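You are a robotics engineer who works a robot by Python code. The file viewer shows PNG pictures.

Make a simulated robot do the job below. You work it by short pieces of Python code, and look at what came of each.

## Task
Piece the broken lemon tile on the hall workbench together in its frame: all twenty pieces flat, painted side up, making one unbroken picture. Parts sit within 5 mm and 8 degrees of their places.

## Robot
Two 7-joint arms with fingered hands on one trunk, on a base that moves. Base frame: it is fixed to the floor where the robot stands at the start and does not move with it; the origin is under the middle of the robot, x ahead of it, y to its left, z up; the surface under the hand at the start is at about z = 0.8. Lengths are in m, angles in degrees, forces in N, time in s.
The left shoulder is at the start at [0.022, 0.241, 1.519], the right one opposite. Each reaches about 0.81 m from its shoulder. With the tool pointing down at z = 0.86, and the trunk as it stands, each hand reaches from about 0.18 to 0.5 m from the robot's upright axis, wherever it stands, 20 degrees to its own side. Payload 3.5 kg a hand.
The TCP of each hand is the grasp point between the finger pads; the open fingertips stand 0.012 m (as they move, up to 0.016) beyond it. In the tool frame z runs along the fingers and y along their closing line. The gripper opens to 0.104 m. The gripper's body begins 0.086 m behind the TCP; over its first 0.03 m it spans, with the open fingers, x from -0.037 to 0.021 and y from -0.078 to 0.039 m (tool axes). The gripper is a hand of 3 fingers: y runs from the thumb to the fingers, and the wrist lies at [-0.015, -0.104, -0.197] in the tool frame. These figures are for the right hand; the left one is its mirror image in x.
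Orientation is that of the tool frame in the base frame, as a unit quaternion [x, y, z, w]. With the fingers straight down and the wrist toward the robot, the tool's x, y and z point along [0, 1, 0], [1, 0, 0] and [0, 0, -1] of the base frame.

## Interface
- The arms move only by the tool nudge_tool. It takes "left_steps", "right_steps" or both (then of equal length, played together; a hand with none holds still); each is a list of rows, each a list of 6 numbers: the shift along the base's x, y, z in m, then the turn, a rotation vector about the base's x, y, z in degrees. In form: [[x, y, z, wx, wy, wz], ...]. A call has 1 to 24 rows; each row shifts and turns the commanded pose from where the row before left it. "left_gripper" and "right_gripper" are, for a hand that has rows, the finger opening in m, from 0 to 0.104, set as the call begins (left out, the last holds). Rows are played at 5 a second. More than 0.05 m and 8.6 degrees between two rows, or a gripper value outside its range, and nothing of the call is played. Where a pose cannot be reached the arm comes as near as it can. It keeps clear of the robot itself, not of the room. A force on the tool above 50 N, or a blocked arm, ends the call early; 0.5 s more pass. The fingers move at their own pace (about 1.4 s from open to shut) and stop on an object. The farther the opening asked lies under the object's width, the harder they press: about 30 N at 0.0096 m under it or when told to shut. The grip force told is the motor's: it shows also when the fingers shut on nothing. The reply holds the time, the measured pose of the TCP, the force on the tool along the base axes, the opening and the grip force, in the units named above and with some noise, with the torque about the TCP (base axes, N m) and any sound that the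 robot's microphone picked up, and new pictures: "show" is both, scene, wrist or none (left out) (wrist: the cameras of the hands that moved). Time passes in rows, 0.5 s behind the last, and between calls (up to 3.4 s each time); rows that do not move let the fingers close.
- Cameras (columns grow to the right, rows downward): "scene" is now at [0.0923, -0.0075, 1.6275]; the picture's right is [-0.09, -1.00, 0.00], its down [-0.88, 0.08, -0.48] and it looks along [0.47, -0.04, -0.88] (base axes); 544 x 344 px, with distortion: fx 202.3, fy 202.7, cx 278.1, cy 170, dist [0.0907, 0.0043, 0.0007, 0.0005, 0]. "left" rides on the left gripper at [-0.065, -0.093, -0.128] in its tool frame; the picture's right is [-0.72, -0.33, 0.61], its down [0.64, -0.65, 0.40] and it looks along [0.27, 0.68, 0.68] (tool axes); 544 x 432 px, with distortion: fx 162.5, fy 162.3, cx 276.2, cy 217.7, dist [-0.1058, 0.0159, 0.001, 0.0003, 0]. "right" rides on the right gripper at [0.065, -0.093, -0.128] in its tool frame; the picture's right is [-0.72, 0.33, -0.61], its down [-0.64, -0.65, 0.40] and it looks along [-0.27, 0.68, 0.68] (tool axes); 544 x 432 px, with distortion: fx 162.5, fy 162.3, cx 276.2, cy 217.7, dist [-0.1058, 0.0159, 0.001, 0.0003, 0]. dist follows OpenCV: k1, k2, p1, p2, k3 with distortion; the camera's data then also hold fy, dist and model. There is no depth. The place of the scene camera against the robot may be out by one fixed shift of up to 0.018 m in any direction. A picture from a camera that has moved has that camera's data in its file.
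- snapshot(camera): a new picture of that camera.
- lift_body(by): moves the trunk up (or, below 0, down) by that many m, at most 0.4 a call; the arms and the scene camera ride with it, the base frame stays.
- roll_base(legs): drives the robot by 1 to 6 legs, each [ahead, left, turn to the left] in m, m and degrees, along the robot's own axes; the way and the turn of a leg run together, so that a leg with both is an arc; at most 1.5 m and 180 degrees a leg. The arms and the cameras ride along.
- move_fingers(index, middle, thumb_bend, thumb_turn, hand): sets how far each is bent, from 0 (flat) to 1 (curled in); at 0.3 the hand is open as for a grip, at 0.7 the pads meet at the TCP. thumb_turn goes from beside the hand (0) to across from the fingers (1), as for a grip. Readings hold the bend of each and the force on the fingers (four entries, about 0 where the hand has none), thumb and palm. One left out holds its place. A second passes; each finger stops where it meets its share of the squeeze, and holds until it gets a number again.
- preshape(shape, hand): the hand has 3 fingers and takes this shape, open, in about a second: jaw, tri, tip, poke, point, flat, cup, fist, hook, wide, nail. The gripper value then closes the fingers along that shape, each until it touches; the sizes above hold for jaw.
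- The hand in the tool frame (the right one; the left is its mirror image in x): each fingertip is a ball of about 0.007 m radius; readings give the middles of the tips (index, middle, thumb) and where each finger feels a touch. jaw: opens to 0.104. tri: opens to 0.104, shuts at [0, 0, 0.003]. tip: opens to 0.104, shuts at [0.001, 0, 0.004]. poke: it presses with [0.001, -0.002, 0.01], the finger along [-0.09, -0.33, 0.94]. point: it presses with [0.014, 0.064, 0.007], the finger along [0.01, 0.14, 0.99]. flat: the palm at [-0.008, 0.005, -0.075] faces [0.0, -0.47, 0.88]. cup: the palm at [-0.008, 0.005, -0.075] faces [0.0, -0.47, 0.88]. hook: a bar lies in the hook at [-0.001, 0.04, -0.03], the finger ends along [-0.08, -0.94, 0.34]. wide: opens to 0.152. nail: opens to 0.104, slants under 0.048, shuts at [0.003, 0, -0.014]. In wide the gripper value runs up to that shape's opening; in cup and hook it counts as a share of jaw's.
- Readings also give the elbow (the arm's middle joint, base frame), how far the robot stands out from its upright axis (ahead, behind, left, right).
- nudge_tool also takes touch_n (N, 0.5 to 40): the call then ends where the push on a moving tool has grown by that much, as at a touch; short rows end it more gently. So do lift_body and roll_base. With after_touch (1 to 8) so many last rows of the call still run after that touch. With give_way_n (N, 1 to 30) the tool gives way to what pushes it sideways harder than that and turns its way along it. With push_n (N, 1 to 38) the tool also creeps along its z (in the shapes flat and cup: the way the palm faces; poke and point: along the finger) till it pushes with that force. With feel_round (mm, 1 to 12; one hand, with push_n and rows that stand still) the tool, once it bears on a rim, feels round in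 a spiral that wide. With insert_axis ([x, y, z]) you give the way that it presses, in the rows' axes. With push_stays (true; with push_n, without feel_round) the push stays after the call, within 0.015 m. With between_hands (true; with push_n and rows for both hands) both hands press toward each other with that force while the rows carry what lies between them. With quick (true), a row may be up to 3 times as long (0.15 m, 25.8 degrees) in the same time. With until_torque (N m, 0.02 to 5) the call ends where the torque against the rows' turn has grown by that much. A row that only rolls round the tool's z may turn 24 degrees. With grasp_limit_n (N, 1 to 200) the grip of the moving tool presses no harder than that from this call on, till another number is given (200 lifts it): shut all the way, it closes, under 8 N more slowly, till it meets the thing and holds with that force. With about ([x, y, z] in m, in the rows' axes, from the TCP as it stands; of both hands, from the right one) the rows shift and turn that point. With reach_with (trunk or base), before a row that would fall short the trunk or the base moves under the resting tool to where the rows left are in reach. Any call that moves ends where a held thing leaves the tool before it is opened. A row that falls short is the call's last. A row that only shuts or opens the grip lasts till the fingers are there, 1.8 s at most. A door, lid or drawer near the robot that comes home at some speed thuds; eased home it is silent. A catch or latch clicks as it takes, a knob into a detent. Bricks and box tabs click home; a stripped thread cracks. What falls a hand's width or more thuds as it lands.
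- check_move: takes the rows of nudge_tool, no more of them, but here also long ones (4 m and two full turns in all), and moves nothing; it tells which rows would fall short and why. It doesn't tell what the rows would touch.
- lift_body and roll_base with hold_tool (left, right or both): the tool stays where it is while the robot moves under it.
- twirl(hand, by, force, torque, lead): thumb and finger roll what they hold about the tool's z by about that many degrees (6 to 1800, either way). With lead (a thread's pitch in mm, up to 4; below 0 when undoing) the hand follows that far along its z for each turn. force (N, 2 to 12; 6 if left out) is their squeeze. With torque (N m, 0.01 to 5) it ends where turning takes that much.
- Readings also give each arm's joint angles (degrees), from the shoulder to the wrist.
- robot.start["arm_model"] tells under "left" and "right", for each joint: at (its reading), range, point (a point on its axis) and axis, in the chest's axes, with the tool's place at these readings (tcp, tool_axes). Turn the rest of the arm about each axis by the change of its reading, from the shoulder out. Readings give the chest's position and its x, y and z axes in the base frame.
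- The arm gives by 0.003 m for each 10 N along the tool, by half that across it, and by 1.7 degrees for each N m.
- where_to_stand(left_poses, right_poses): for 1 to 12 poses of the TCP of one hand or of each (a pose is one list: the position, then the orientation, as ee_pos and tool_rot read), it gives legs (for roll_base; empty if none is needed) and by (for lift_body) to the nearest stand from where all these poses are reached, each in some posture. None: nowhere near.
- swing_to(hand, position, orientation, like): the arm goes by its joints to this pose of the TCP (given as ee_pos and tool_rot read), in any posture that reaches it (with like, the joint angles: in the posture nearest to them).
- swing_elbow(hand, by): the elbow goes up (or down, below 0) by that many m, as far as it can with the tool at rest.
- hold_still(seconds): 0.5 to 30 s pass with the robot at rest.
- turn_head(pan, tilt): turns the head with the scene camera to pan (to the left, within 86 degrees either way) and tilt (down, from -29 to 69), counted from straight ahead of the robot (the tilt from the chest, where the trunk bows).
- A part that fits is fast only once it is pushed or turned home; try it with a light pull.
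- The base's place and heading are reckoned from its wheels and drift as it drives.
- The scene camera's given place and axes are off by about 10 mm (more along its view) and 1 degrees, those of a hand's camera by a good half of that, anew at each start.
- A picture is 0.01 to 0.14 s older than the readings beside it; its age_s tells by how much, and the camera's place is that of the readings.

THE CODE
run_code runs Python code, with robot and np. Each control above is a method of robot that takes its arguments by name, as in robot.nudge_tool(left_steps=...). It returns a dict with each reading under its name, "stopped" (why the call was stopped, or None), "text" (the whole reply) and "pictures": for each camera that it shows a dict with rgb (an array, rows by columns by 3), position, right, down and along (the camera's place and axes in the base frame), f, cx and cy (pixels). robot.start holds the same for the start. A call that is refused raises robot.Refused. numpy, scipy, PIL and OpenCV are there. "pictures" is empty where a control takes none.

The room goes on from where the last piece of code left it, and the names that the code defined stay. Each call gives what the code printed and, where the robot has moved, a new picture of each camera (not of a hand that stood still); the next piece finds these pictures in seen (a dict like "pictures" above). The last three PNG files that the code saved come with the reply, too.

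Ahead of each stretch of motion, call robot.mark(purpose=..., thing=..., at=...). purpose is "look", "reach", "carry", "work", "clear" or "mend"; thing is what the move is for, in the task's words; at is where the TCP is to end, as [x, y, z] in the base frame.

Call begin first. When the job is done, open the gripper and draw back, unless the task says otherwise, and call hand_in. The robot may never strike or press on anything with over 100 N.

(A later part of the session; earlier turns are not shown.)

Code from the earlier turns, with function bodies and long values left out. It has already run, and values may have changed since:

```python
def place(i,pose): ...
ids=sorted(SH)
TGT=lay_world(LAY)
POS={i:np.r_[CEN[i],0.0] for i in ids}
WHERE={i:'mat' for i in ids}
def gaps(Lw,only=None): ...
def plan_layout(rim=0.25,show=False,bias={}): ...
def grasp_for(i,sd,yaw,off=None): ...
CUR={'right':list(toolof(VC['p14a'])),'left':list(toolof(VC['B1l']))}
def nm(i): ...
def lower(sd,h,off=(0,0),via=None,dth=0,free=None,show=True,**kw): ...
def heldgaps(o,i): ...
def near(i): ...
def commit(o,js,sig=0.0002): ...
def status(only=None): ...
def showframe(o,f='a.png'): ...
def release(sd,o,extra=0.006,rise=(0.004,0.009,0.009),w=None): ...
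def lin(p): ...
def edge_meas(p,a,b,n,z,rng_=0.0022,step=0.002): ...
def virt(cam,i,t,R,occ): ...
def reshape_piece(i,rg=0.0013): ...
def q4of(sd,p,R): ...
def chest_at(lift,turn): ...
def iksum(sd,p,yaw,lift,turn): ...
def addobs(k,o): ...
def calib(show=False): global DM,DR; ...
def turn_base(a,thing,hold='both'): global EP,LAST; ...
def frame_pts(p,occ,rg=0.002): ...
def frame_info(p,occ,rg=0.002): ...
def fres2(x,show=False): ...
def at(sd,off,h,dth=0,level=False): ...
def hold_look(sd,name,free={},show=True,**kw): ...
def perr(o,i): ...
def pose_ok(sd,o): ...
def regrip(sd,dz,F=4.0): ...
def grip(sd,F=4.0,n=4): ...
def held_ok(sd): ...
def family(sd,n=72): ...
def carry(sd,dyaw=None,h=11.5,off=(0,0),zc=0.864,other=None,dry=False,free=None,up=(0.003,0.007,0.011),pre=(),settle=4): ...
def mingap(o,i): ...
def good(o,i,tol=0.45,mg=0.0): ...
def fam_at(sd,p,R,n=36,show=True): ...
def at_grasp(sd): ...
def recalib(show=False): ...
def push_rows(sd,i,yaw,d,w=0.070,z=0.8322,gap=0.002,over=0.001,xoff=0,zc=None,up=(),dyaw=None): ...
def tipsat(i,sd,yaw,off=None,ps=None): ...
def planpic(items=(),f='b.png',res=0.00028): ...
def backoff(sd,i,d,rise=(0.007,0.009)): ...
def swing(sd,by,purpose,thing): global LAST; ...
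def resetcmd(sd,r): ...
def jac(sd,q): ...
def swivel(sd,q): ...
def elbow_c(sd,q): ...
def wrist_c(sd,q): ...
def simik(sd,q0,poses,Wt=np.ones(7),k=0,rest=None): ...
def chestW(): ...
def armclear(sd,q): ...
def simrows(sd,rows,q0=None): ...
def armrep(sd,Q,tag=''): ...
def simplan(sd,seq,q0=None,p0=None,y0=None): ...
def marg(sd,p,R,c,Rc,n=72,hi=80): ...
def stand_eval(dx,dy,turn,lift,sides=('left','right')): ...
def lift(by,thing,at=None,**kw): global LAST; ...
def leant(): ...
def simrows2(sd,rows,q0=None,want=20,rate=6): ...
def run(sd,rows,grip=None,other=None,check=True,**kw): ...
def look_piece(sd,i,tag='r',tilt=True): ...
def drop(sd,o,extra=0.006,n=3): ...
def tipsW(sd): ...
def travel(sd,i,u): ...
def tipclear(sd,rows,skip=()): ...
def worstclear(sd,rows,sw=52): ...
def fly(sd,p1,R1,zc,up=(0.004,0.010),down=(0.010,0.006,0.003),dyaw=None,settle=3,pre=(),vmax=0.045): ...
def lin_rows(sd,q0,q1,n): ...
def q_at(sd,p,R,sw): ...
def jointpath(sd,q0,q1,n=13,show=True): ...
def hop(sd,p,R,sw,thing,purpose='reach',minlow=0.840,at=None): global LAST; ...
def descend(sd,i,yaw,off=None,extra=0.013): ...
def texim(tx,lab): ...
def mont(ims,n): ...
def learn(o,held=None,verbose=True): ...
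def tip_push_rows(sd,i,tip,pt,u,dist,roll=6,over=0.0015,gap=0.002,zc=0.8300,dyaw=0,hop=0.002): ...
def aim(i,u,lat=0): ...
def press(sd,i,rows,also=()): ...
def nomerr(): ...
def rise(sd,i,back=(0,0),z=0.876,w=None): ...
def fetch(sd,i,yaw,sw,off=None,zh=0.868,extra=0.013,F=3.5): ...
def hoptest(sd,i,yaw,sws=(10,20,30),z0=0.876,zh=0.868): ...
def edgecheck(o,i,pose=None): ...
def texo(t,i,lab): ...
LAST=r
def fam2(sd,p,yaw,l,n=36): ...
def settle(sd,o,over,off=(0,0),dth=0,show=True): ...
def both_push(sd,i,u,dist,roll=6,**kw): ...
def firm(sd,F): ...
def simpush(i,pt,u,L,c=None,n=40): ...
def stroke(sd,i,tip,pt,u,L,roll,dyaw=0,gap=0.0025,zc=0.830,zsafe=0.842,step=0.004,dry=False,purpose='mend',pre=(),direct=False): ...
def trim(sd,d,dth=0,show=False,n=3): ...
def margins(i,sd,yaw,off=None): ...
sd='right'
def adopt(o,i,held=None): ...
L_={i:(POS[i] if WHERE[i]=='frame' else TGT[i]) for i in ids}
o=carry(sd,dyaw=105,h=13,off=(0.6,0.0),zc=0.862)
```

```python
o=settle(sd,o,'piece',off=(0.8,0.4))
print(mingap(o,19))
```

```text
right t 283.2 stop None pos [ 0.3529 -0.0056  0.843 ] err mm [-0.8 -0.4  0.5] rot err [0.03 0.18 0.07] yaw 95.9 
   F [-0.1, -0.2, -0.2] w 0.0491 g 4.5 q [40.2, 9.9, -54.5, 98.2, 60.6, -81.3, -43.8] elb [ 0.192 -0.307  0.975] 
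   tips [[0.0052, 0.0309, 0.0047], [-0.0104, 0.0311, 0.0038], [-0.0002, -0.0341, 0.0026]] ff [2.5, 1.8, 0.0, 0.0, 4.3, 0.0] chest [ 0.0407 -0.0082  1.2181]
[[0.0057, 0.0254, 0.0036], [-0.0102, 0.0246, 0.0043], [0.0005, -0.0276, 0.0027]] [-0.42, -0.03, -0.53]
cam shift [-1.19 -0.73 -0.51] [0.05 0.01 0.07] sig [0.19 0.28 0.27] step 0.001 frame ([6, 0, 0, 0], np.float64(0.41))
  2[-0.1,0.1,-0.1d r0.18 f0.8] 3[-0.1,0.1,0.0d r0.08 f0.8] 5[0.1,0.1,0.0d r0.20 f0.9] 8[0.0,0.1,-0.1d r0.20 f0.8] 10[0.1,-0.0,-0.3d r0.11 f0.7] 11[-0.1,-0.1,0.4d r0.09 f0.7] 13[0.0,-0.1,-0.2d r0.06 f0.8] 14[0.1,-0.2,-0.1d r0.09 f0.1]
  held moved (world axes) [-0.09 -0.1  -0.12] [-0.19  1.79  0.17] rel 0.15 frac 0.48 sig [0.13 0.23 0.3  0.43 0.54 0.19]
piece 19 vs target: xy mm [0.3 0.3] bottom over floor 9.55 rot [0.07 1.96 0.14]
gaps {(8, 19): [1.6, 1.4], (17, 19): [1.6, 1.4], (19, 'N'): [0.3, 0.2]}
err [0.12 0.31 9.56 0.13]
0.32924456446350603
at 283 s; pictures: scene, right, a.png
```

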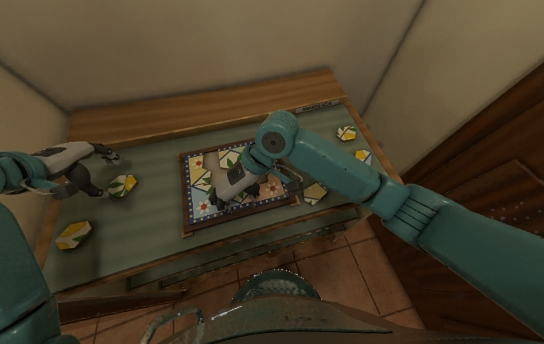

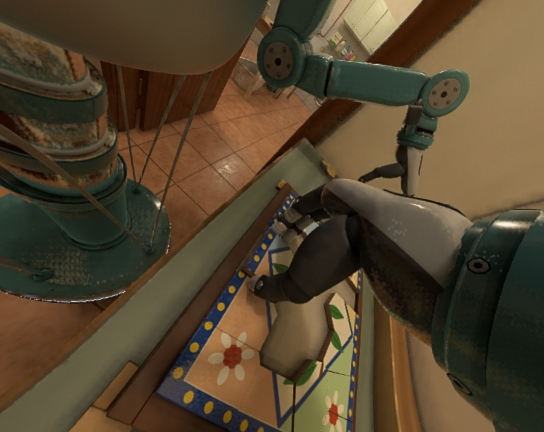

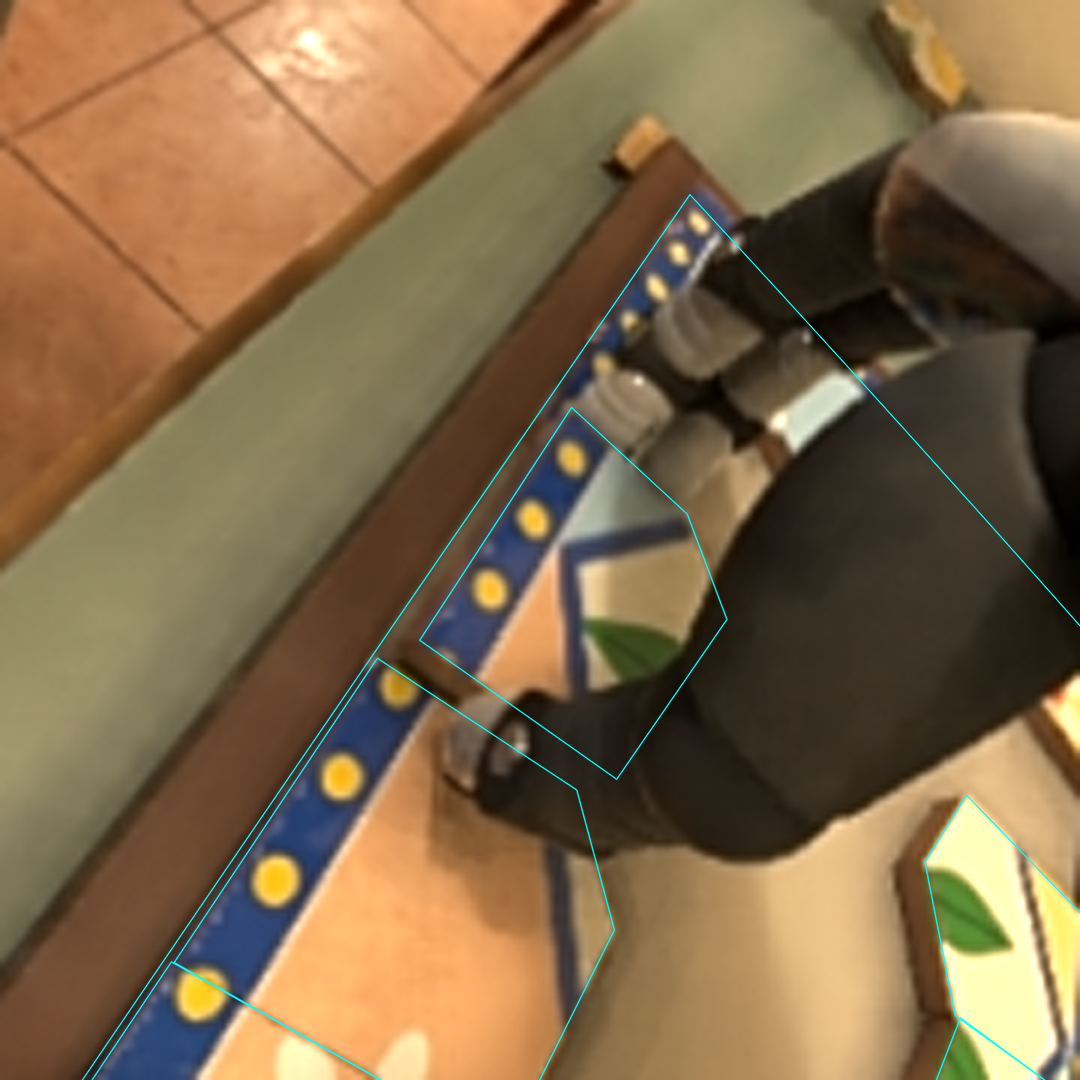

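```python
o=trim(sd,(0.7,0,0),0,show=False)
print(perr(o,19),mingap(o,19))
```

```text
right t 284.3 stop None pos [ 0.3535 -0.0037  0.8438] err mm [-1.   1.5  1.3] rot err [0.03 0.07 0.19] yaw 96.0 
   F [0.6, 0.4, 0.4] w 0.0491 g 4.8 q [40.4, 9.7, -54.4, 97.9, 60.7, -81.4, -43.8] elb [ 0.192 -0.309  0.972] 
   tips [[0.0052, 0.0309, 0.0047], [-0.0104, 0.0311, 0.0038], [-0.0002, -0.0341, 0.0026]] ff [2.5, 1.9, 0.1, 0.1, 4.3, 0.0] chest [ 0.0407 -0.0082  1.2181]
[[0.0064, 0.0263, 0.0048], [-0.0101, 0.025, 0.0034], [-0.0003, -0.0278, 0.0035]] [-0.06, 0.04, -1.0]
cam shift [-0.6  -0.01 -0.1 ] [-0.01 -0.01  0.09] sig [0.18 0.27 0.24] step 0.000 frame ([6, 0, 0, 0], np.float64(0.44))
  2[-0.0,0.1,-0.1d r0.18 f0.8] 3[-0.1,0.1,0.1d r0.07 f0.8] 5[0.1,0.1,0.0d r0.21 f0.9] 8[0.0,0.0,-0.1d r0.19 f0.8] 10[0.1,-0.0,-0.4d r0.11 f0.7] 11[-0.1,-0.1,0.3d r0.09 f0.7] 12[-0.1,0.0,-0.0d r0.38 f0.2] 13[0.0,-0.1,-0.3d r0.06 f0.8] 14[0.1,-0.1,-0.1d r0.10 f0.1]
  held moved (world axes) [-0.09 -0.1  -0.12] [-0.21  1.8   0.15] rel 0.15 frac 0.48 sig [0.13 0.23 0.3  0.43 0.54 0.19]
piece 19 vs target: xy mm [1.62 1.06] bottom over floor 10.34 rot [0.07 1.91 0.13]
gaps {(8, 19): [2.2, 2.0], (17, 19): [1.0, 0.8], (19, 'N'): [1.6, 1.5]}
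[ 1.4585  1.0639 10.3406  0.1212] 0.8138311117439706
at 284 s; pictures: scene
```

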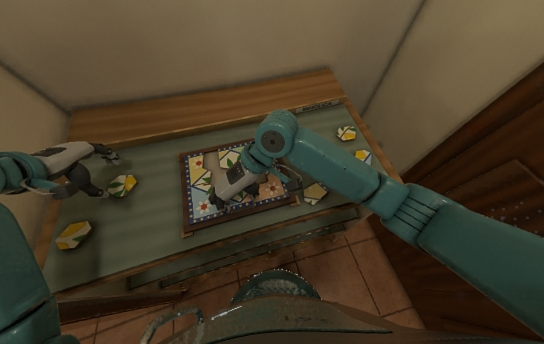

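```python
o=drop(sd,o)
```

```text
right t 285.9 stop None pos [ 0.3535 -0.0038  0.8439] err mm [-1.   1.4  1.4] rot err [0.03 0.07 0.07] yaw 95.9 
   F [-0.1, -0.6, -0.4] w 0.0591 g 0.1 q [40.4, 9.7, -54.4, 97.9, 60.7, -81.4, -43.8] elb [ 0.192 -0.309  0.972] 
   tips [[0.0066, 0.0371, 0.004], [-0.0112, 0.0371, 0.0033], [0.0007, -0.0381, 0.003]] ff [0.0, 0.0, 0.0, 0.0, 0.1, 0.0] chest [ 0.0407 -0.0082  1.2181]
None
19 [ 0.3563 -0.0063  0.829 ] [  0.74  -0.51 106.07] sig [0.35 0.6  0.9  0.71 0.93 0.29]
cam shift [-0.6   0.02 -0.03] [-0.03 -0.01  0.09] sig [0.2  0.28 0.24] step 0.001 frame ([6, 0, 0, 0], np.float64(0.48))
  2[-0.0,0.0,-0.1d r0.18 f0.8] 3[-0.1,0.1,0.1d r0.07 f0.8] 5[0.1,0.1,0.0d r0.21 f0.9] 8[0.0,0.0,-0.1d r0.17 f0.7] 10[0.1,-0.0,-0.4d r0.11 f0.7] 11[-0.1,-0.0,0.3d r0.08 f0.7] 12[-0.0,0.0,-0.1d r0.31 f0.1] 13[0.0,-0.1,-0.3d r0.06 f0.8] 14[0.1,-0.1,-0.1d r0.10 f0.1] 19[-1.0,-0.7,0.2d r0.26 f0.7]
shift [-1.   -0.66  0.18]
gaps {(8, 19): [1.5, 1.4], (17, 19): [1.6, 1.5], (19, 'N'): [1.0, 0.8]}
at 286 s; pictures: scene, right, a.png
```

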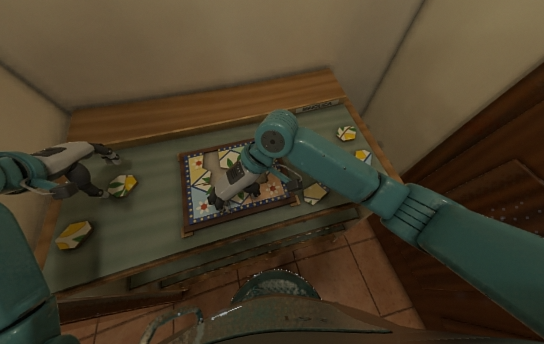

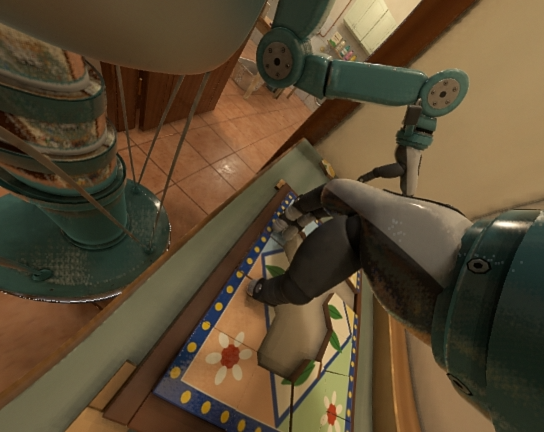

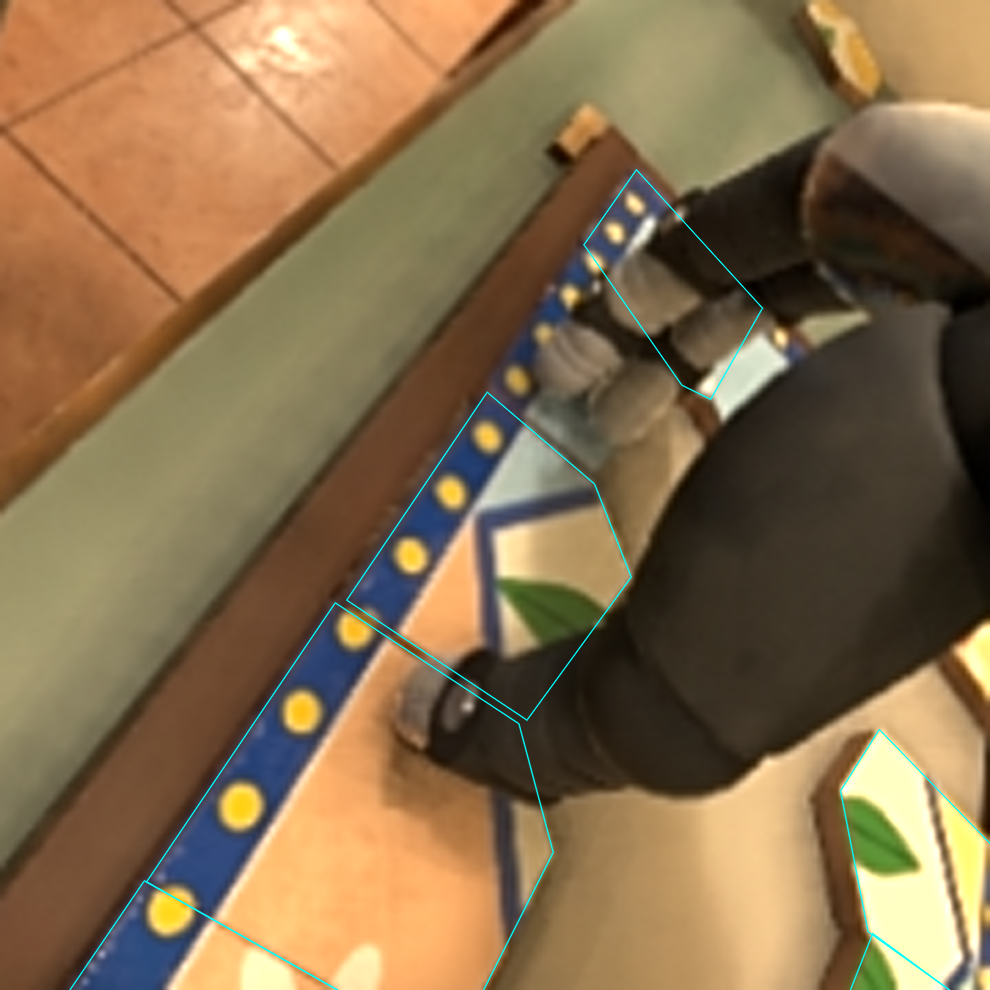

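```python
plan_layout(rim=0.1,show=True)
```

```text
planned gaps min -0.02 mean 1.06 max 3.24
{(1, 20): [2.2, 1.4], (3, 20): [1.3, 2.7], (3, 7): [0.7, 1.2], (3, 15): [-0.0, 0.5], (2, 15): [0.7, 1.4], (11, 15): [0.6, 1.2], (11, 16): [3.2, 2.2], (10, 16): [1.0, 0.3], (5, 16): [1.0, 1.1], (8, 9): [1.1, 0.9], (8, 16): [1.3, 1.1], (17, 18): [1.4, 1.5], (12, 18): [0.9, 0.8], (6, 18): [0.9, 0.6], (6, 7): [0.7, 2.2], (4, 20): [1.3, 1.2], (4, 7): [1.4, 1.8], (18, 19): [0.4, 0.7], (7, 20): [0.8, 0.8], (7, 18): [0.6, 1.0], (7, 9): [0.6, 1.1], (7, 15): [1.8, 1.5], (9, 19): [0.2, 0.4], (9, 18): [1.2, 1.3], (9, 15): [0.6, 0.2], (9, 16): [0.9, 1.0], (15, 16): [0.4, 0.6], (20, 'F'): [0.5, 0.7]}
at 286 s; pictures: none, as the robot has not moved
```

```python
planpic([])
print(np.round(place(19,POS[19]),4))
p0,R0=CUR[sd];print(np.round(np.array(LAST[sd+'_fingertips'])@R0.T+p0,4))
for tip in (0,1,2):
    u=(-1,0)
    rows=tip_push_rows(sd,19,tip,aim(19,u),u,0.0007,roll=6,hop=0.003)
    print('tip',tip,aim(19,u));tipclear(sd,rows)
```

```text
[[ 0.3336  0.0186]
 [ 0.3655  0.0213]
 [ 0.3833  0.0097]
 [ 0.3751 -0.031 ]
 [ 0.3344 -0.036 ]]
[[ 0.3413  0.0316  0.8388]
 [ 0.359   0.0334  0.8395]
 [ 0.3547 -0.0426  0.8388]]
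tip 0 [ 0.3802 -0.0066]
0 [0.8418 0.8425 0.8418] ['17:5.7', '17:6.4', '8:5.7']
1 [0.8418 0.8425 0.8434] ['19:5.7', '19:7.3', '8:7.3']
2 [0.8418 0.8425 0.845 ] ['19:5.7', '19:9.5', '8:8.9']
3 [0.8388 0.8395 0.8436] ['19:6.1', '19:20.9', '10:9.9']
4 [0.8329 0.8336 0.8396] ['19:2.6', '19:19.3', '10:6.7']
5 [0.83   0.8307 0.8379] ['19:2.0', '19:19.0', '10:5.5']
7 [0.83   0.8307 0.8379] ['19:-0.1', '19:16.9', '10:5.6']
8 [0.83   0.8307 0.8379] ['19:-2.1', '19:14.8', '5:5.3']
tip 1 [ 0.3802 -0.0066]
0 [0.8418 0.8425 0.8418] ['17:5.7', '17:6.4', '8:5.7']
1 [0.8418 0.8425 0.8434] ['19:5.7', '19:6.5', '8:7.3']
2 [0.8418 0.8425 0.845 ] ['19:5.7', '19:6.4', '8:8.9']
3 [0.8388 0.8395 0.8436] ['19:2.7', '19:6.6', '5:7.5']
4 [0.8325 0.8332 0.8392] ['19:-3.6', '19:2.7', '5:3.1']
5 [0.8293 0.83   0.8372] ['19:-6.7', '19:2.0', '5:1.1']
7 [0.8293 0.83   0.8372] ['19:-6.7', '19:-0.1', '5:1.1']
8 [0.8293 0.83   0.8372] ['19:-6.7', '19:-2.1', '5:1.1']
tip 2 [ 0.3802 -0.0066]
0 [0.8418 0.8425 0.8418] ['17:5.7', '17:6.4', '8:5.7']
1 [0.8434 0.8441 0.8418] ['17:7.3', '17:8.0', '19:5.7']
2 [0.845  0.8457 0.8418] ['17:8.9', '12:12.5', '19:5.8']
3 [0.8436 0.8442 0.8388] ['12:7.5', '6:8.1', '19:6.1']
4 [0.8396 0.8403 0.8329] ['12:3.5', '6:4.2', '19:2.6']
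5 [0.8378 0.8385 0.83  ] ['12:1.7', '6:2.4', '19:2.0']
7 [0.8378 0.8385 0.83  ] ['12:1.7', '6:2.4', '19:-0.1']
8 [0.8378 0.8385 0.83  ] ['12:1.7', '6:2.4', '19:-2.1']
at 286 s; pictures: b.png
```

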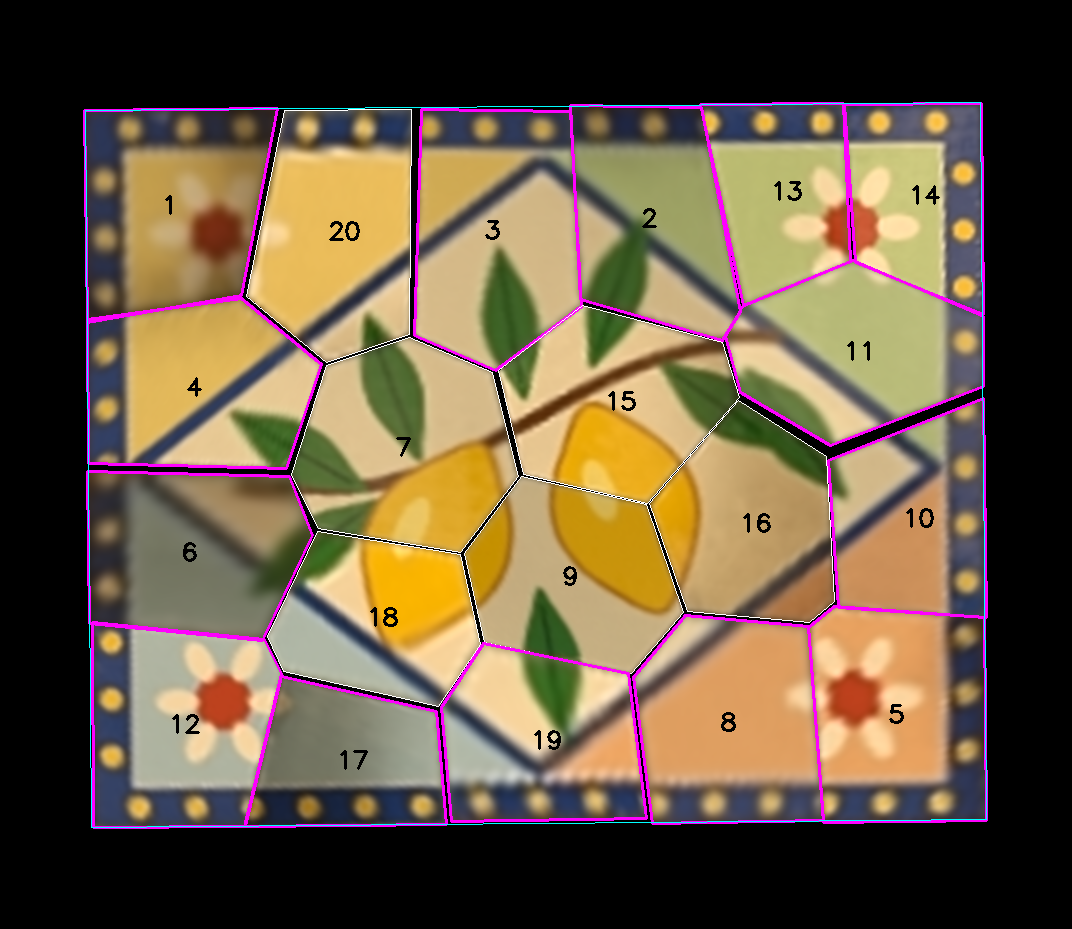

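```python
u=(-1,0)
rows=tip_push_rows(sd,19,0,aim(19,u),u,0.0007,roll=6,hop=0.003)
o=press(sd,19,rows,also=[8,17])
hoptest(sd,20,21,sws=(15,28,40),z0=0.876,zh=0.87)
```

```text
arm: wall 294 mm, bench 79 mm, joint margin 31 (j6), |j6|min 82, end elbow [ 0.217 -0.31   0.994] sw 43
  arm: wall 294 mm, bench 79 mm, joint margin 31 (j6), |j6|min 82, end elbow [ 0.217 -0.31   0.994] sw 43
right t 288.2 stop None pos [ 0.3979 -0.0428  0.8382] err mm [0.1 0.  0.7] rot err [-0.23 -0.14 -0.02] yaw 95.8 
   F [1.2, 0.0, 1.2] w 0.0591 g 0.1 q [46.4, 9.7, -54.2, 89.4, 61.5, -84.1, -48.0] elb [ 0.216 -0.31   0.994] 
   tips [[0.0066, 0.0371, 0.004], [-0.0112, 0.0371, 0.0033], [0.0007, -0.0381, 0.003]] ff [1.1, 0.1, 0.0, 0.0, 0.0, 0.0] chest [ 0.0408 -0.0081  1.2181]
[[0.0119, 0.0386, 0.0032], None, None] [0.47, 0.55, 0.21]
19 [ 0.3549 -0.007   0.8298] [ -0.19  -0.35 105.74] sig [0.12 0.56 0.7  0.37 0.46 0.19]
cam shift [-1.16 -0.13 -0.83] [-0.07 -0.09  0.08] sig [0.19 0.2  0.18] step 0.002 frame ([0, 16, 27, 0], np.float64(0.06))
  2[-0.1,0.0,0.1d r0.15 f0.4] 5[0.1,0.1,0.1d r0.16 f0.9] 6[0.0,0.0,-0.1d r0.12 f0.1] 8[0.0,-0.0,-0.2d r0.08 f0.9] 10[0.1,0.0,-0.1d r0.21 f0.9] 11[-0.1,-0.0,0.4d r0.10 f0.7] 12[-0.1,0.1,-0.1d r0.18 f0.8] 13[0.1,-0.0,-0.2d r0.10 f0.8] 14[0.2,-0.2,-0.0d r0.08 f0.8] 17[-0.1,0.3,-0.1d r0.16 f0.8] 19[-1.3,-0.2,-0.1d r0.15 f0.8]
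shift [-1.26 -0.18 -0.06]
gaps {(8, 19): [1.5, 1.4], (17, 19): [1.9, 1.9], (19, 'N'): [-0.3, -0.5]}
gaps {(5, 8): [0.2, -0.0], (8, 19): [1.5, 1.4], (17, 19): [1.9, 1.9], (12, 17): [0.1, 0.0], (8, 'N'): [-0.0, -0.3], (17, 'N'): [-0.3, -0.3]}
  arm: wall 294 mm, bench 79 mm, joint margin 7 (j4), |j6|min 89, end elbow [ 0.01  -0.31   0.919] sw 15
   sw 15 [  2.  13. -15. 137.  18. -90.  -4.] low 0.857 high 0.878 xmax 0.395
  arm: wall 244 mm, bench 83 mm, joint margin 7 (j4), |j6|min 86, end elbow [ 0.02  -0.363  0.935] sw 27
   sw 28 [  5.  24. -22. 137.  21. -86.   7.] low 0.846 high 0.878 xmax 0.395
  arm: wall 196 mm, bench 84 mm, joint margin 7 (j4), |j6|min 82, end elbow [ 0.036 -0.411  0.96 ] sw 40
   sw 40 [ 11.  34. -30. 137.  23. -82.  18.] low 0.836 high 0.878 xmax 0.395
at 288 s; pictures: scene, right, a.png
```

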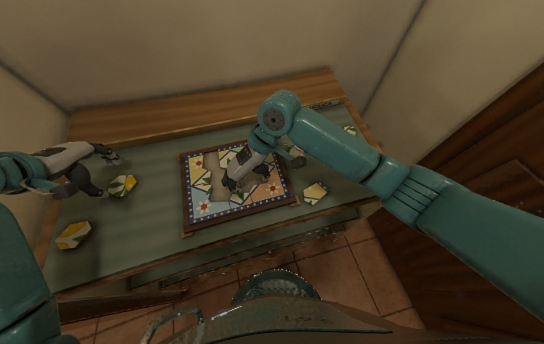

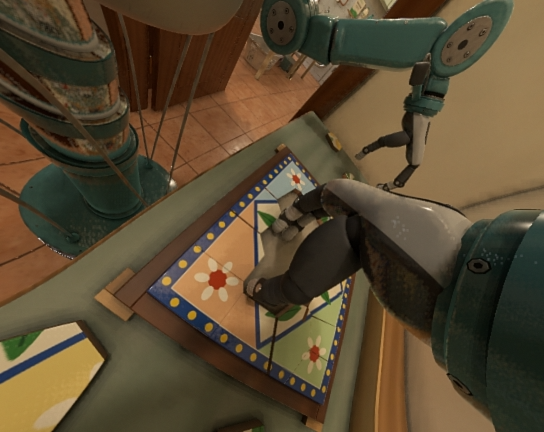

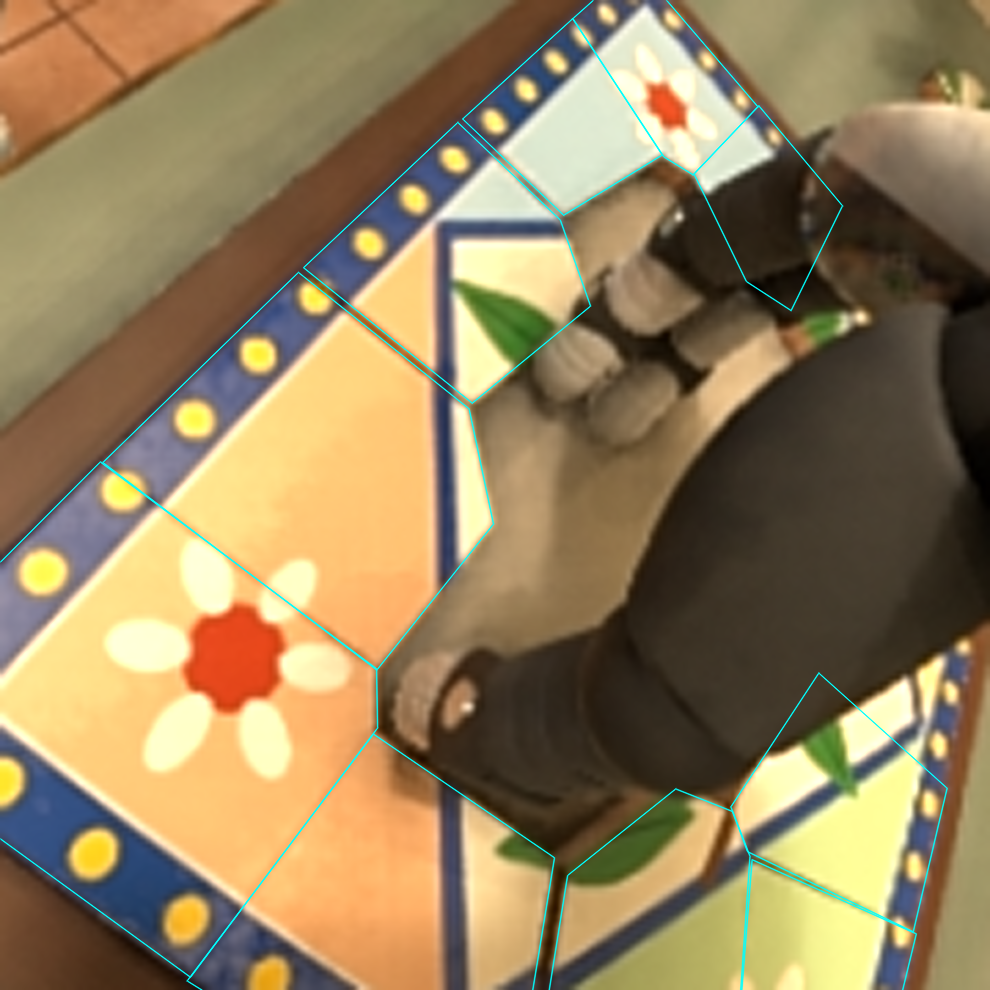

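```python
print(margins(20,'right',21,-0.001))
g=grasp_for(20,'right',21,-0.001);print({k:(np.round(v,4) if isinstance(v,(float,np.ndarray)) else v) for k,v in g.items()})
o=rise(sd,19,(0.003,0),z=0.876,w=g['w']+0.013)
plan_layout(rim=0.1,show=True)
```

```text
piece 20 r yaw 21 off -1.0 w 42 angs [-6, -6, -5] dy 1.7 to nearest corner [12.9, 24.0, 25.0]
{'i': 20, 'sd': 'right', 'yaw': 21, 'off': np.float64(-0.001), 'tcp': array([ 0.3304, -0.1993]), 'w': np.float64(0.0419), 'dy': np.float64(0.0017), 'angs': [-6, -6, -5], 'worst': np.float64(5.9698)}
right t 289.5 stop None pos [ 0.3994 -0.0433  0.8767] err mm [-1.4 -0.4 -0.3] rot err [-0.23 -0.13  0.09] yaw 95.9 
   F [-0.7, -0.6, -0.7] w 0.0543 g 0.0 q [49.6, 9.5, -52.5, 92.7, 63.7, -88.6, -44.4] elb [ 0.23  -0.312  1.007] 
   tips [[0.0057, 0.0342, 0.0039], [-0.0111, 0.0342, 0.0039], [-0.0006, -0.0352, 0.0031]] ff [0.0, 0.1, 0.0, 0.1, 0.0, 0.0] chest [ 0.0407 -0.0082  1.2181]
cam shift [-1.03 -0.92 -0.67] [ 0.02 -0.14  0.02] sig [0.21 0.21 0.15] step 0.003 frame ([7, 18, 27, 0], np.float64(0.09))
  2[-0.1,0.0,-0.0d r0.17 f0.1] 5[-0.0,0.1,0.0d r0.15 f0.9] 6[0.0,-0.0,-0.0d r0.21 f0.2] 8[-0.1,-0.0,-0.0d r0.09 f0.9] 10[0.0,0.0,-0.1d r0.13 f0.9] 11[-0.2,-0.0,0.5d r0.10 f0.8] 12[-0.2,0.2,-0.1d r0.18 f0.8] 13[-0.0,-0.1,-0.1d r0.09 f0.8] 14[0.1,-0.2,-0.0d r0.08 f0.8] 16[0.1,-0.1,-0.0d r0.07 f0.3] 17[-0.1,0.3,0.2d r0.17 f0.8] 19[-0.1,0.1,0.0d r0.15 f0.9] 20[0.1,0.1,0.0d r0.07 f0.6]
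gaps {(8, 19): [1.6, 1.6], (17, 19): [2.1, 1.9], (19, 'N'): [-0.3, -0.6]}
planned gaps min 0.09 mean 1.15 max 3.39
{(1, 20): [2.3, 1.5], (3, 20): [1.3, 2.5], (3, 7): [0.9, 1.4], (3, 15): [0.1, 0.7], (2, 15): [1.0, 1.8], (11, 15): [0.9, 1.5], (11, 16): [3.4, 2.3], (10, 16): [1.1, 0.3], (5, 16): [1.0, 1.0], (8, 9): [0.8, 0.7], (8, 16): [1.2, 1.1], (17, 18): [1.5, 1.4], (12, 18): [0.9, 0.8], (6, 18): [1.3, 0.9], (6, 7): [0.6, 2.2], (4, 20): [1.3, 1.1], (4, 7): [1.5, 1.8], (18, 19): [0.8, 1.2], (7, 20): [0.9, 0.9], (7, 18): [0.8, 1.2], (7, 9): [0.7, 1.3], (7, 15): [1.5, 1.3], (9, 19): [0.8, 1.0], (9, 18): [0.9, 0.9], (9, 15): [0.9, 0.6], (9, 16): [1.1, 1.3], (15, 16): [0.4, 0.5], (20, 'F'): [0.5, 0.8]}
at 289 s; pictures: scene, right
```

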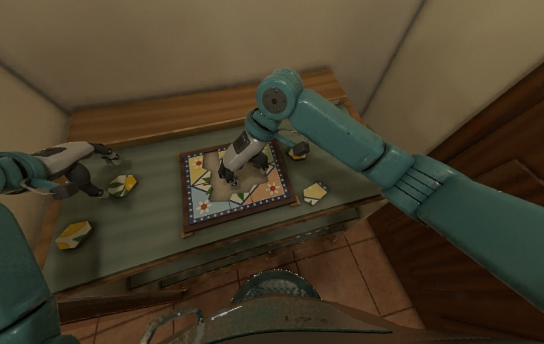

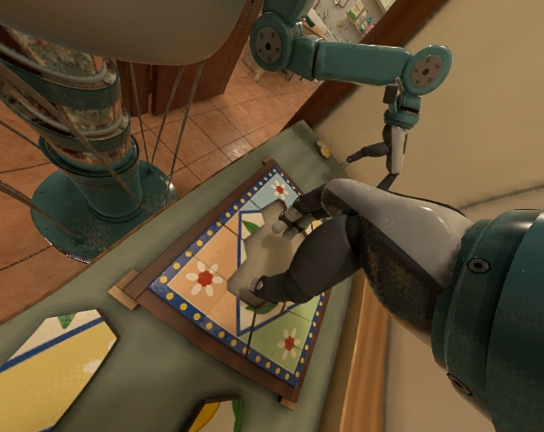

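```python
o=fetch(sd,20,21,24,off=-0.001,zh=0.87,extra=0.013,F=4.5)
```

```text
arm: wall 254 mm, bench 79 mm, joint margin 7 (j4), |j6|min 87, end elbow [ 0.018 -0.353  0.931] sw 25
lowest tip 0.8474
right t 291.5 stop None pos [ 0.3323 -0.2001  0.87  ] err mm [-1.4  0.1 -0.2] rot err [ 0.22 -0.15 -0.01] yaw 21.3 
   F [-0.6, 0.1, -0.4] w 0.0544 g 0.1 q [4.4, 22.6, -20.7, 137.2, 20.7, -86.6, 5.2] elb [ 0.016 -0.356  0.93 ] 
   tips [[0.0057, 0.0342, 0.0039], [-0.0111, 0.0342, 0.0039], [-0.0006, -0.0352, 0.0031]] ff [0.1, 0.0, 0.1, 0.1, 0.0, 0.0] chest [ 0.0406 -0.0082  1.2184]
cam shift [-0.98 -1.23 -0.49] [ 0.15 -0.06  0.06] sig [0.2  0.27 0.23] step 0.001 frame None
  2[-0.1,0.1,-0.1d r0.23 f0.8] 5[0.0,0.0,0.1d r0.16 f0.8] 6[-0.0,0.1,-0.0d r0.17 f0.7] 8[0.1,-0.1,0.0d r0.10 f0.8] 10[0.0,0.1,0.0d r0.19 f0.8] 11[-0.2,0.2,0.3d r0.09 f0.8] 12[0.0,0.0,-0.0d r0.17 f0.8] 13[-0.1,0.1,-0.1d r0.13 f0.7] 14[-0.0,0.1,-0.0d r0.20 f0.7] 17[0.2,-0.1,0.0d r0.17 f0.8] 18[-0.0,-0.1,0.0d r0.11 f0.8] 19[0.2,-0.2,-0.1d r0.19 f0.8] 20[0.1,-0.1,-0.0d r0.15 f0.7]
clear mm {20: (4.4, 2)} rows 8
  arm: wall 252 mm, bench 123 mm, joint margin 8 (j4), |j6|min 77, end elbow [-0.004 -0.353  0.932] sw 26
  arm: wall 252 mm, bench 123 mm, joint margin 8 (j4), |j6|min 77, end elbow [-0.004 -0.353  0.932] sw 26
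right t 293.2 stop None pos [ 0.3352 -0.1998  0.8241] err mm [ 0.9 -0.5 -1.9] rot err [ 0.03 -0.17  0.09] yaw 21.3 
   F [0.5, -0.2, -0.4] w 0.0544 g 0.0 q [0.3, 23.0, -22.1, 131.0, 17.9, -76.9, 3.2] elb [-0.005 -0.355  0.932] 
   tips [[0.0057, 0.0342, 0.0039], [-0.0111, 0.0342, 0.0039], [-0.0006, -0.0352, 0.0031]] ff [0.0, 0.1, 0.1, 0.0, 0.0, 0.0] chest [ 0.0406 -0.0082  1.2184]
cam shift [-0.6  -1.44 -1.46] [-0.03 -0.01  0.17] sig [0.18 0.25 0.24] step 0.001 frame None
  5[0.0,0.1,0.1d r0.16 f0.8] 6[-0.1,0.1,-0.0d r0.18 f0.6] 8[0.1,-0.1,0.2d r0.10 f0.8] 10[-0.0,0.2,0.0d r0.21 f0.8] 11[-0.2,0.2,0.4d r0.11 f0.8] 12[-0.0,0.0,-0.0d r0.18 f0.8] 17[0.2,-0.1,-0.0d r0.16 f0.7] 18[-0.0,-0.0,-0.0d r0.10 f0.8] 19[0.1,-0.1,-0.0d r0.18 f0.8] 20[0.0,0.1,0.1d r0.15 f0.6]
tool error mm [ 0.22 -0.67  0.33] [-0.16  0.02  0.13] None
right t 294.8 stop None pos [ 0.3352 -0.1998  0.8241] err mm [ 0.9 -0.5 -1.9] rot err [ 0.03 -0.17  0.09] yaw 21.3 
   F [0.4, -0.2, -0.1] w 0.0383 g 4.6 q [0.3, 23.0, -22.1, 131.0, 17.9, -76.9, 3.2] elb [-0.005 -0.355  0.932] 
   tips [[0.0066, 0.026, 0.0043], [-0.0108, 0.0251, 0.0047], [0.0005, -0.0275, 0.0026]] ff [2.9, 1.2, 0.0, 0.0, 4.0, 0.0] chest [ 0.0406 -0.0082  1.2184]
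[[0.0069, 0.0202, 0.0042], [-0.0106, 0.0196, 0.0036], [0.0002, -0.0216, 0.0038]]
cam shift [-0.61 -1.38 -1.49] [-0.04 -0.    0.17] sig [0.18 0.25 0.24] step 0.001 frame None
  5[0.1,0.1,0.1d r0.16 f0.8] 6[-0.1,0.1,-0.0d r0.18 f0.6] 8[0.1,-0.1,0.2d r0.10 f0.8] 10[-0.0,0.2,0.0d r0.22 f0.8] 11[-0.2,0.2,0.4d r0.11 f0.8] 12[0.0,0.0,-0.0d r0.17 f0.8] 17[0.2,-0.1,-0.0d r0.16 f0.7] 18[-0.0,-0.0,-0.0d r0.10 f0.8] 19[0.1,-0.1,-0.0d r0.18 f0.8] 20[-1.4,-0.5,0.6d r0.13 f0.5]
in hand [-0.31 -2.13  2.6 ] tool [ 0.3308 -0.1999  0.8241]
True
edges out of outline, mm ['3:0.01(6)', '7:-0.07(10) turn 0.7', '4:-0.19(13) turn -0.1']
at 295 s; pictures: scene, right, a.png
```

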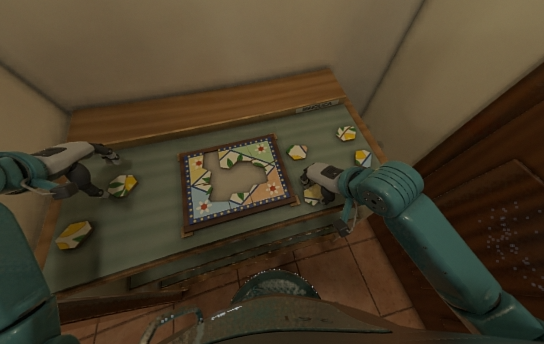

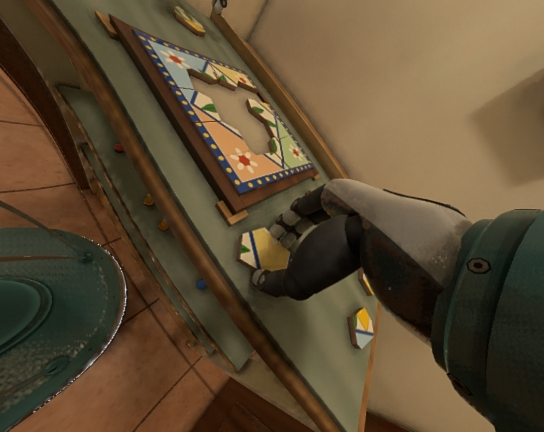

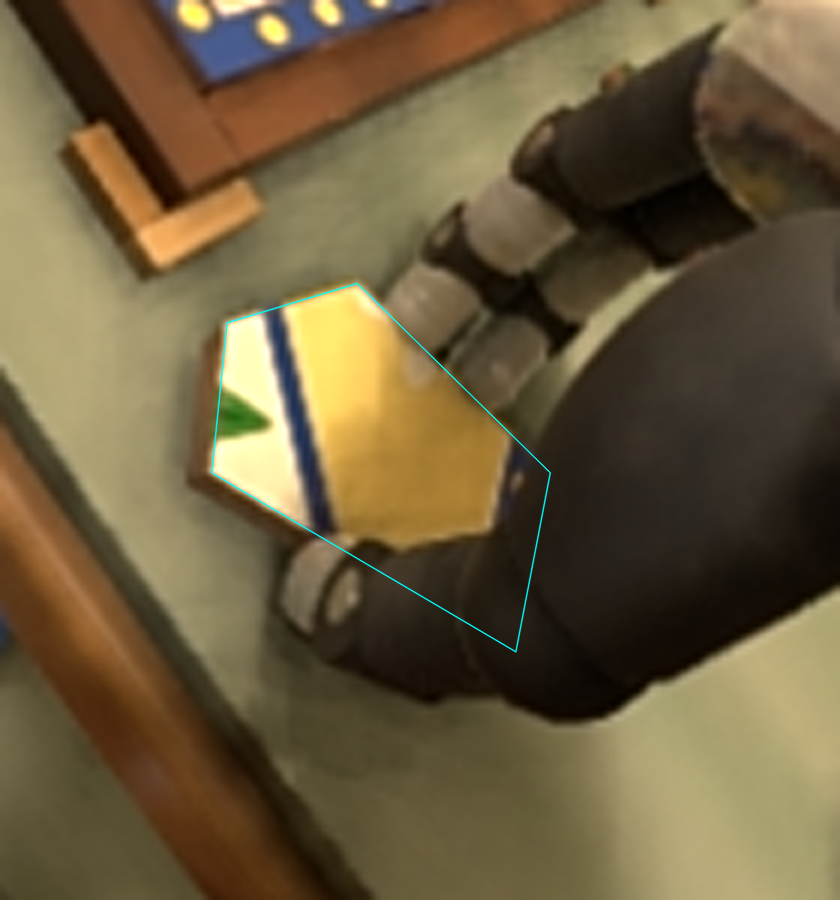

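```python
rows=carry(sd,dyaw=64,h=13.5,off=(-0.5,-0.3),zc=0.862,dry=True)
Q=simrows(sd,rows);armrep(sd,Q) if 'armrep' in globals() else None
print(np.round(Q[-1]),len(rows))
```

```text
clear mm {1: (3.5, 17), 3: (3.5, 17), 4: (3.5, 17)} rows 22
every row is in reach
right fingertips at the last pose, as now bent (base frame): [[0.575, 0.048, 0.843], [0.592, 0.049, 0.844], [0.585, -0.005, 0.844]]
  arm: wall 243 mm, bench 75 mm, joint margin 9 (j2), |j6|min 73, end elbow [ 0.262 -0.195  1.042] sw 28
[ 56. -14. -43.  50.  53. -73. -55.] 22
at 295 s; pictures: scene
```

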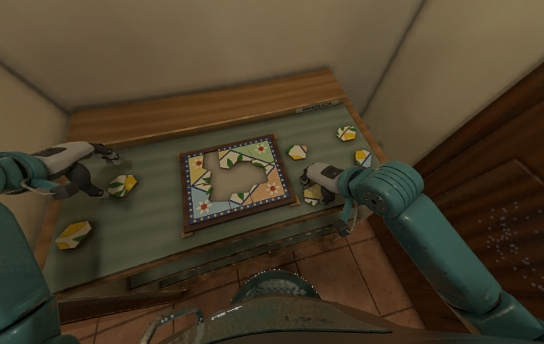

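```python
o=carry(sd,dyaw=64,h=13.5,off=(-0.5,-0.3),zc=0.862)
```

```text
clear mm {1: (3.5, 17), 3: (3.5, 17), 4: (3.5, 17)} rows 22
  arm: wall 243 mm, bench 75 mm, joint margin 9 (j2), |j6|min 73, end elbow [ 0.262 -0.195  1.042] sw 28
  arm: wall 243 mm, bench 75 mm, joint margin 10 (j4), |j6|min 51, end elbow [ 0.302 -0.238  1.106] sw 81
right t 299.3 stop None pos [0.5015 0.0536 0.8468] err mm [-0.   1.  -0.7] rot err [0.08 0.   0.09] yaw 84.0 
   F [-0.2, 0.2, -1.1] w 0.0382 g 4.6 q [63.5, -8.9, -63.5, 49.9, 72.6, -63.1, -49.5] elb [ 0.283 -0.218  1.064] 
   tips [[0.0059, 0.0248, 0.0042], [-0.0105, 0.024, 0.0036], [0.0005, -0.0275, 0.0026]] ff [2.8, 1.3, 0.0, 0.0, 4.1, 0.0] chest [ 0.0418 -0.0084  1.218 ]
[[0.0066, 0.02, 0.0047], [-0.0108, 0.0191, 0.0041], [0.0006, -0.0219, 0.0043]]
cam shift [-1.05  0.51 -1.22] [-0.18 -0.02  0.07] sig [0.23 0.2  0.14] step 0.002 frame ([1, 0, 13, 20], np.float64(0.14))
  1[-0.2,0.0,0.1d r0.12 f0.2] 2[-0.0,-0.2,0.0d r0.16 f0.9] 3[-0.0,-0.1,0.0d r0.11 f0.7] 4[-0.2,0.1,0.1d r0.08 f0.7] 6[-0.1,0.3,0.0d r0.13 f0.7] 12[-0.0,0.2,-0.1d r0.16 f0.9] 13[0.1,-0.3,-0.1d r0.09 f0.6] 17[0.3,-0.1,-0.2d r0.15 f0.9] 19[0.2,-0.2,-0.1d r0.16 f0.8]
  held moved (world axes) [-0.29 -0.   -0.02] [ 0.19 -0.21 -1.17] rel 0.22 frac 0.47 sig [0.21 0.28 0.34 0.74 0.86 0.5 ]
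piece 20 vs target: xy mm [-0.19  1.05] bottom over floor 13.90 rot [ 0.1  -0.26 -1.33]
gaps {(1, 20): [2.1, -0.1], (3, 20): [3.1, 2.8], (4, 20): [1.0, 0.0], (20, 'F'): [0.3, 1.4]}
err [-0.17  1.05 13.9  -1.33]
at 299 s; pictures: scene, right, a.png
```

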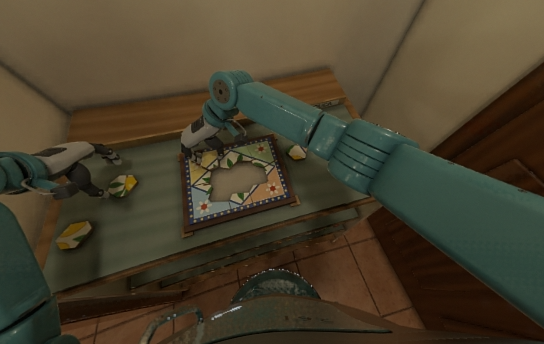

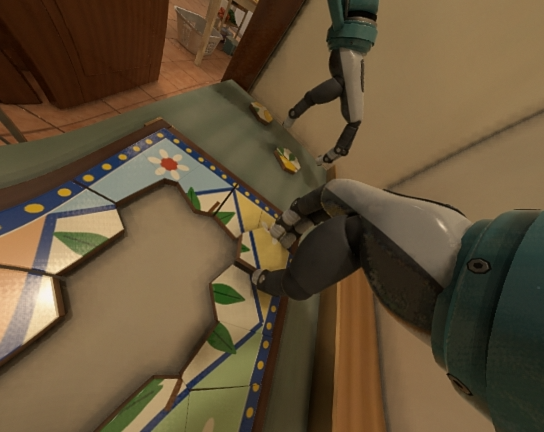

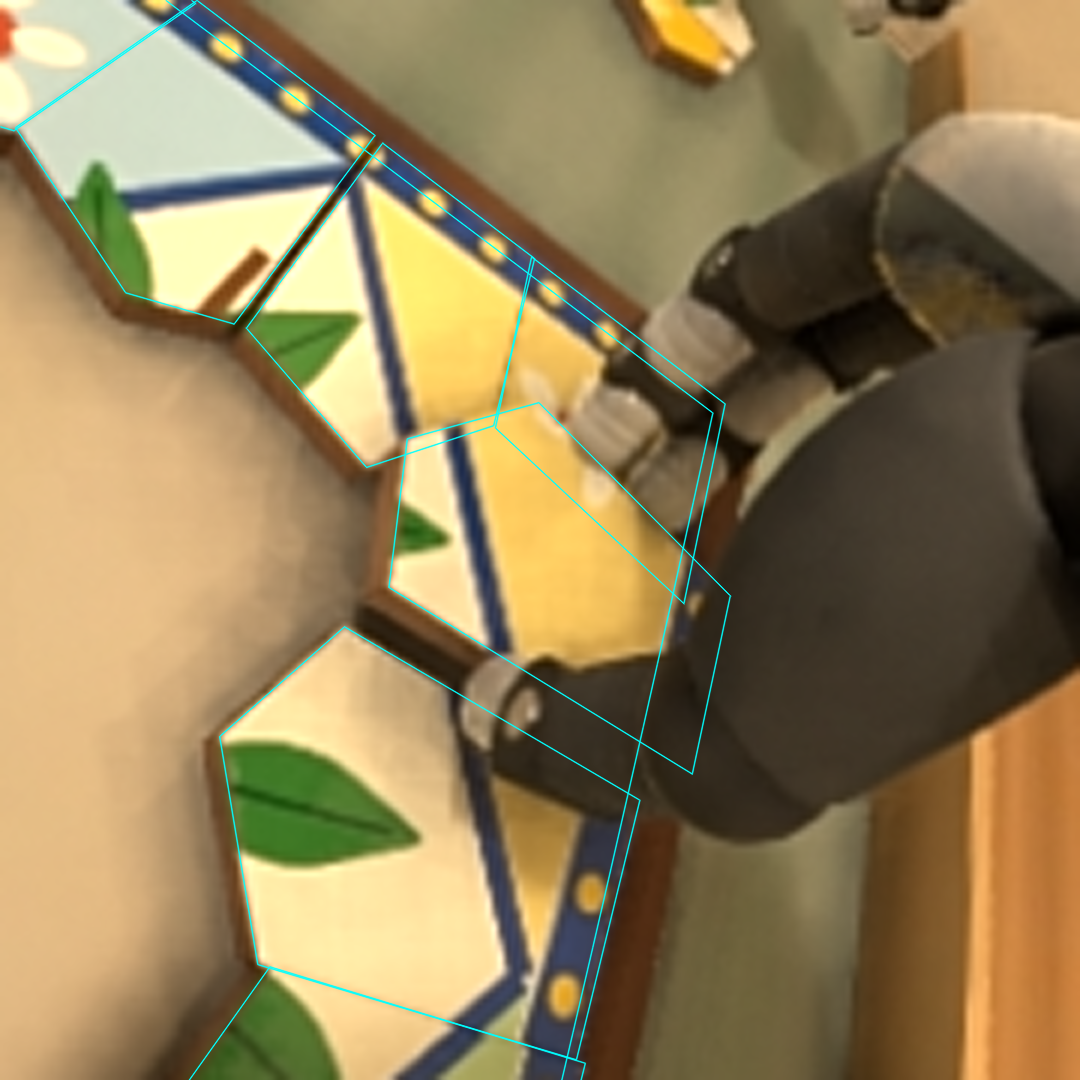

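```python
o=settle(sd,o,9.8,off=(-0.5,-0.5))
print(mingap(o,20))
```

```text
right t 300.6 stop None pos [0.5015 0.0526 0.8434] err mm [0.2 1.6 0. ] rot err [0.09 0.12 0.02] yaw 85.2 
   F [-0.1, 0.1, -1.0] w 0.0382 g 5.0 q [65.8, -8.3, -68.6, 48.2, 78.8, -60.8, -51.5] elb [ 0.286 -0.222  1.074] 
   tips [[0.0059, 0.0248, 0.0042], [-0.0105, 0.024, 0.0036], [0.0005, -0.0275, 0.0026]] ff [2.7, 1.3, 0.1, 0.1, 4.0, 0.0] chest [ 0.0418 -0.0085  1.2181]
[[0.0071, 0.0201, 0.0038], [-0.0105, 0.0193, 0.0036], [-0.0004, -0.022, 0.0046]] [0.26, -0.1, -0.85]
cam shift [-0.99  0.62 -0.71] [-0.14 -0.03  0.06] sig [0.23 0.19 0.14] step 0.003 frame ([1, 0, 14, 19], np.float64(0.16))
  1[-0.3,0.1,0.2d r0.11 f0.2] 2[-0.0,-0.2,-0.0d r0.17 f0.9] 3[-0.0,-0.1,0.1d r0.10 f0.7] 4[-0.2,0.2,0.1d r0.08 f0.8] 6[-0.1,0.2,0.0d r0.13 f0.7] 12[-0.0,0.2,-0.1d r0.16 f0.9] 13[0.1,-0.4,-0.1d r0.09 f0.6] 17[0.3,-0.1,-0.2d r0.16 f0.9] 19[0.2,-0.2,-0.2d r0.15 f0.8]
  held moved (world axes) [-0.08 -0.05  0.06] [ 0.45 -0.08 -0.55] rel 0.22 frac 0.47 sig [0.22 0.28 0.34 0.74 0.85 0.5 ]
piece 20 vs target: xy mm [-0.21 -0.73] bottom over floor 9.85 rot [ 0.39 -0.15  0.6 ]
gaps {(1, 20): [2.8, 2.4], (3, 20): [0.4, 2.2], (4, 20): [1.8, 1.9], (20, 'F'): [0.9, 0.8]}
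err [-0.2  -0.7   9.85  0.6 ]
0.2728758634173882
at 301 s; pictures: scene, right, a.png
```

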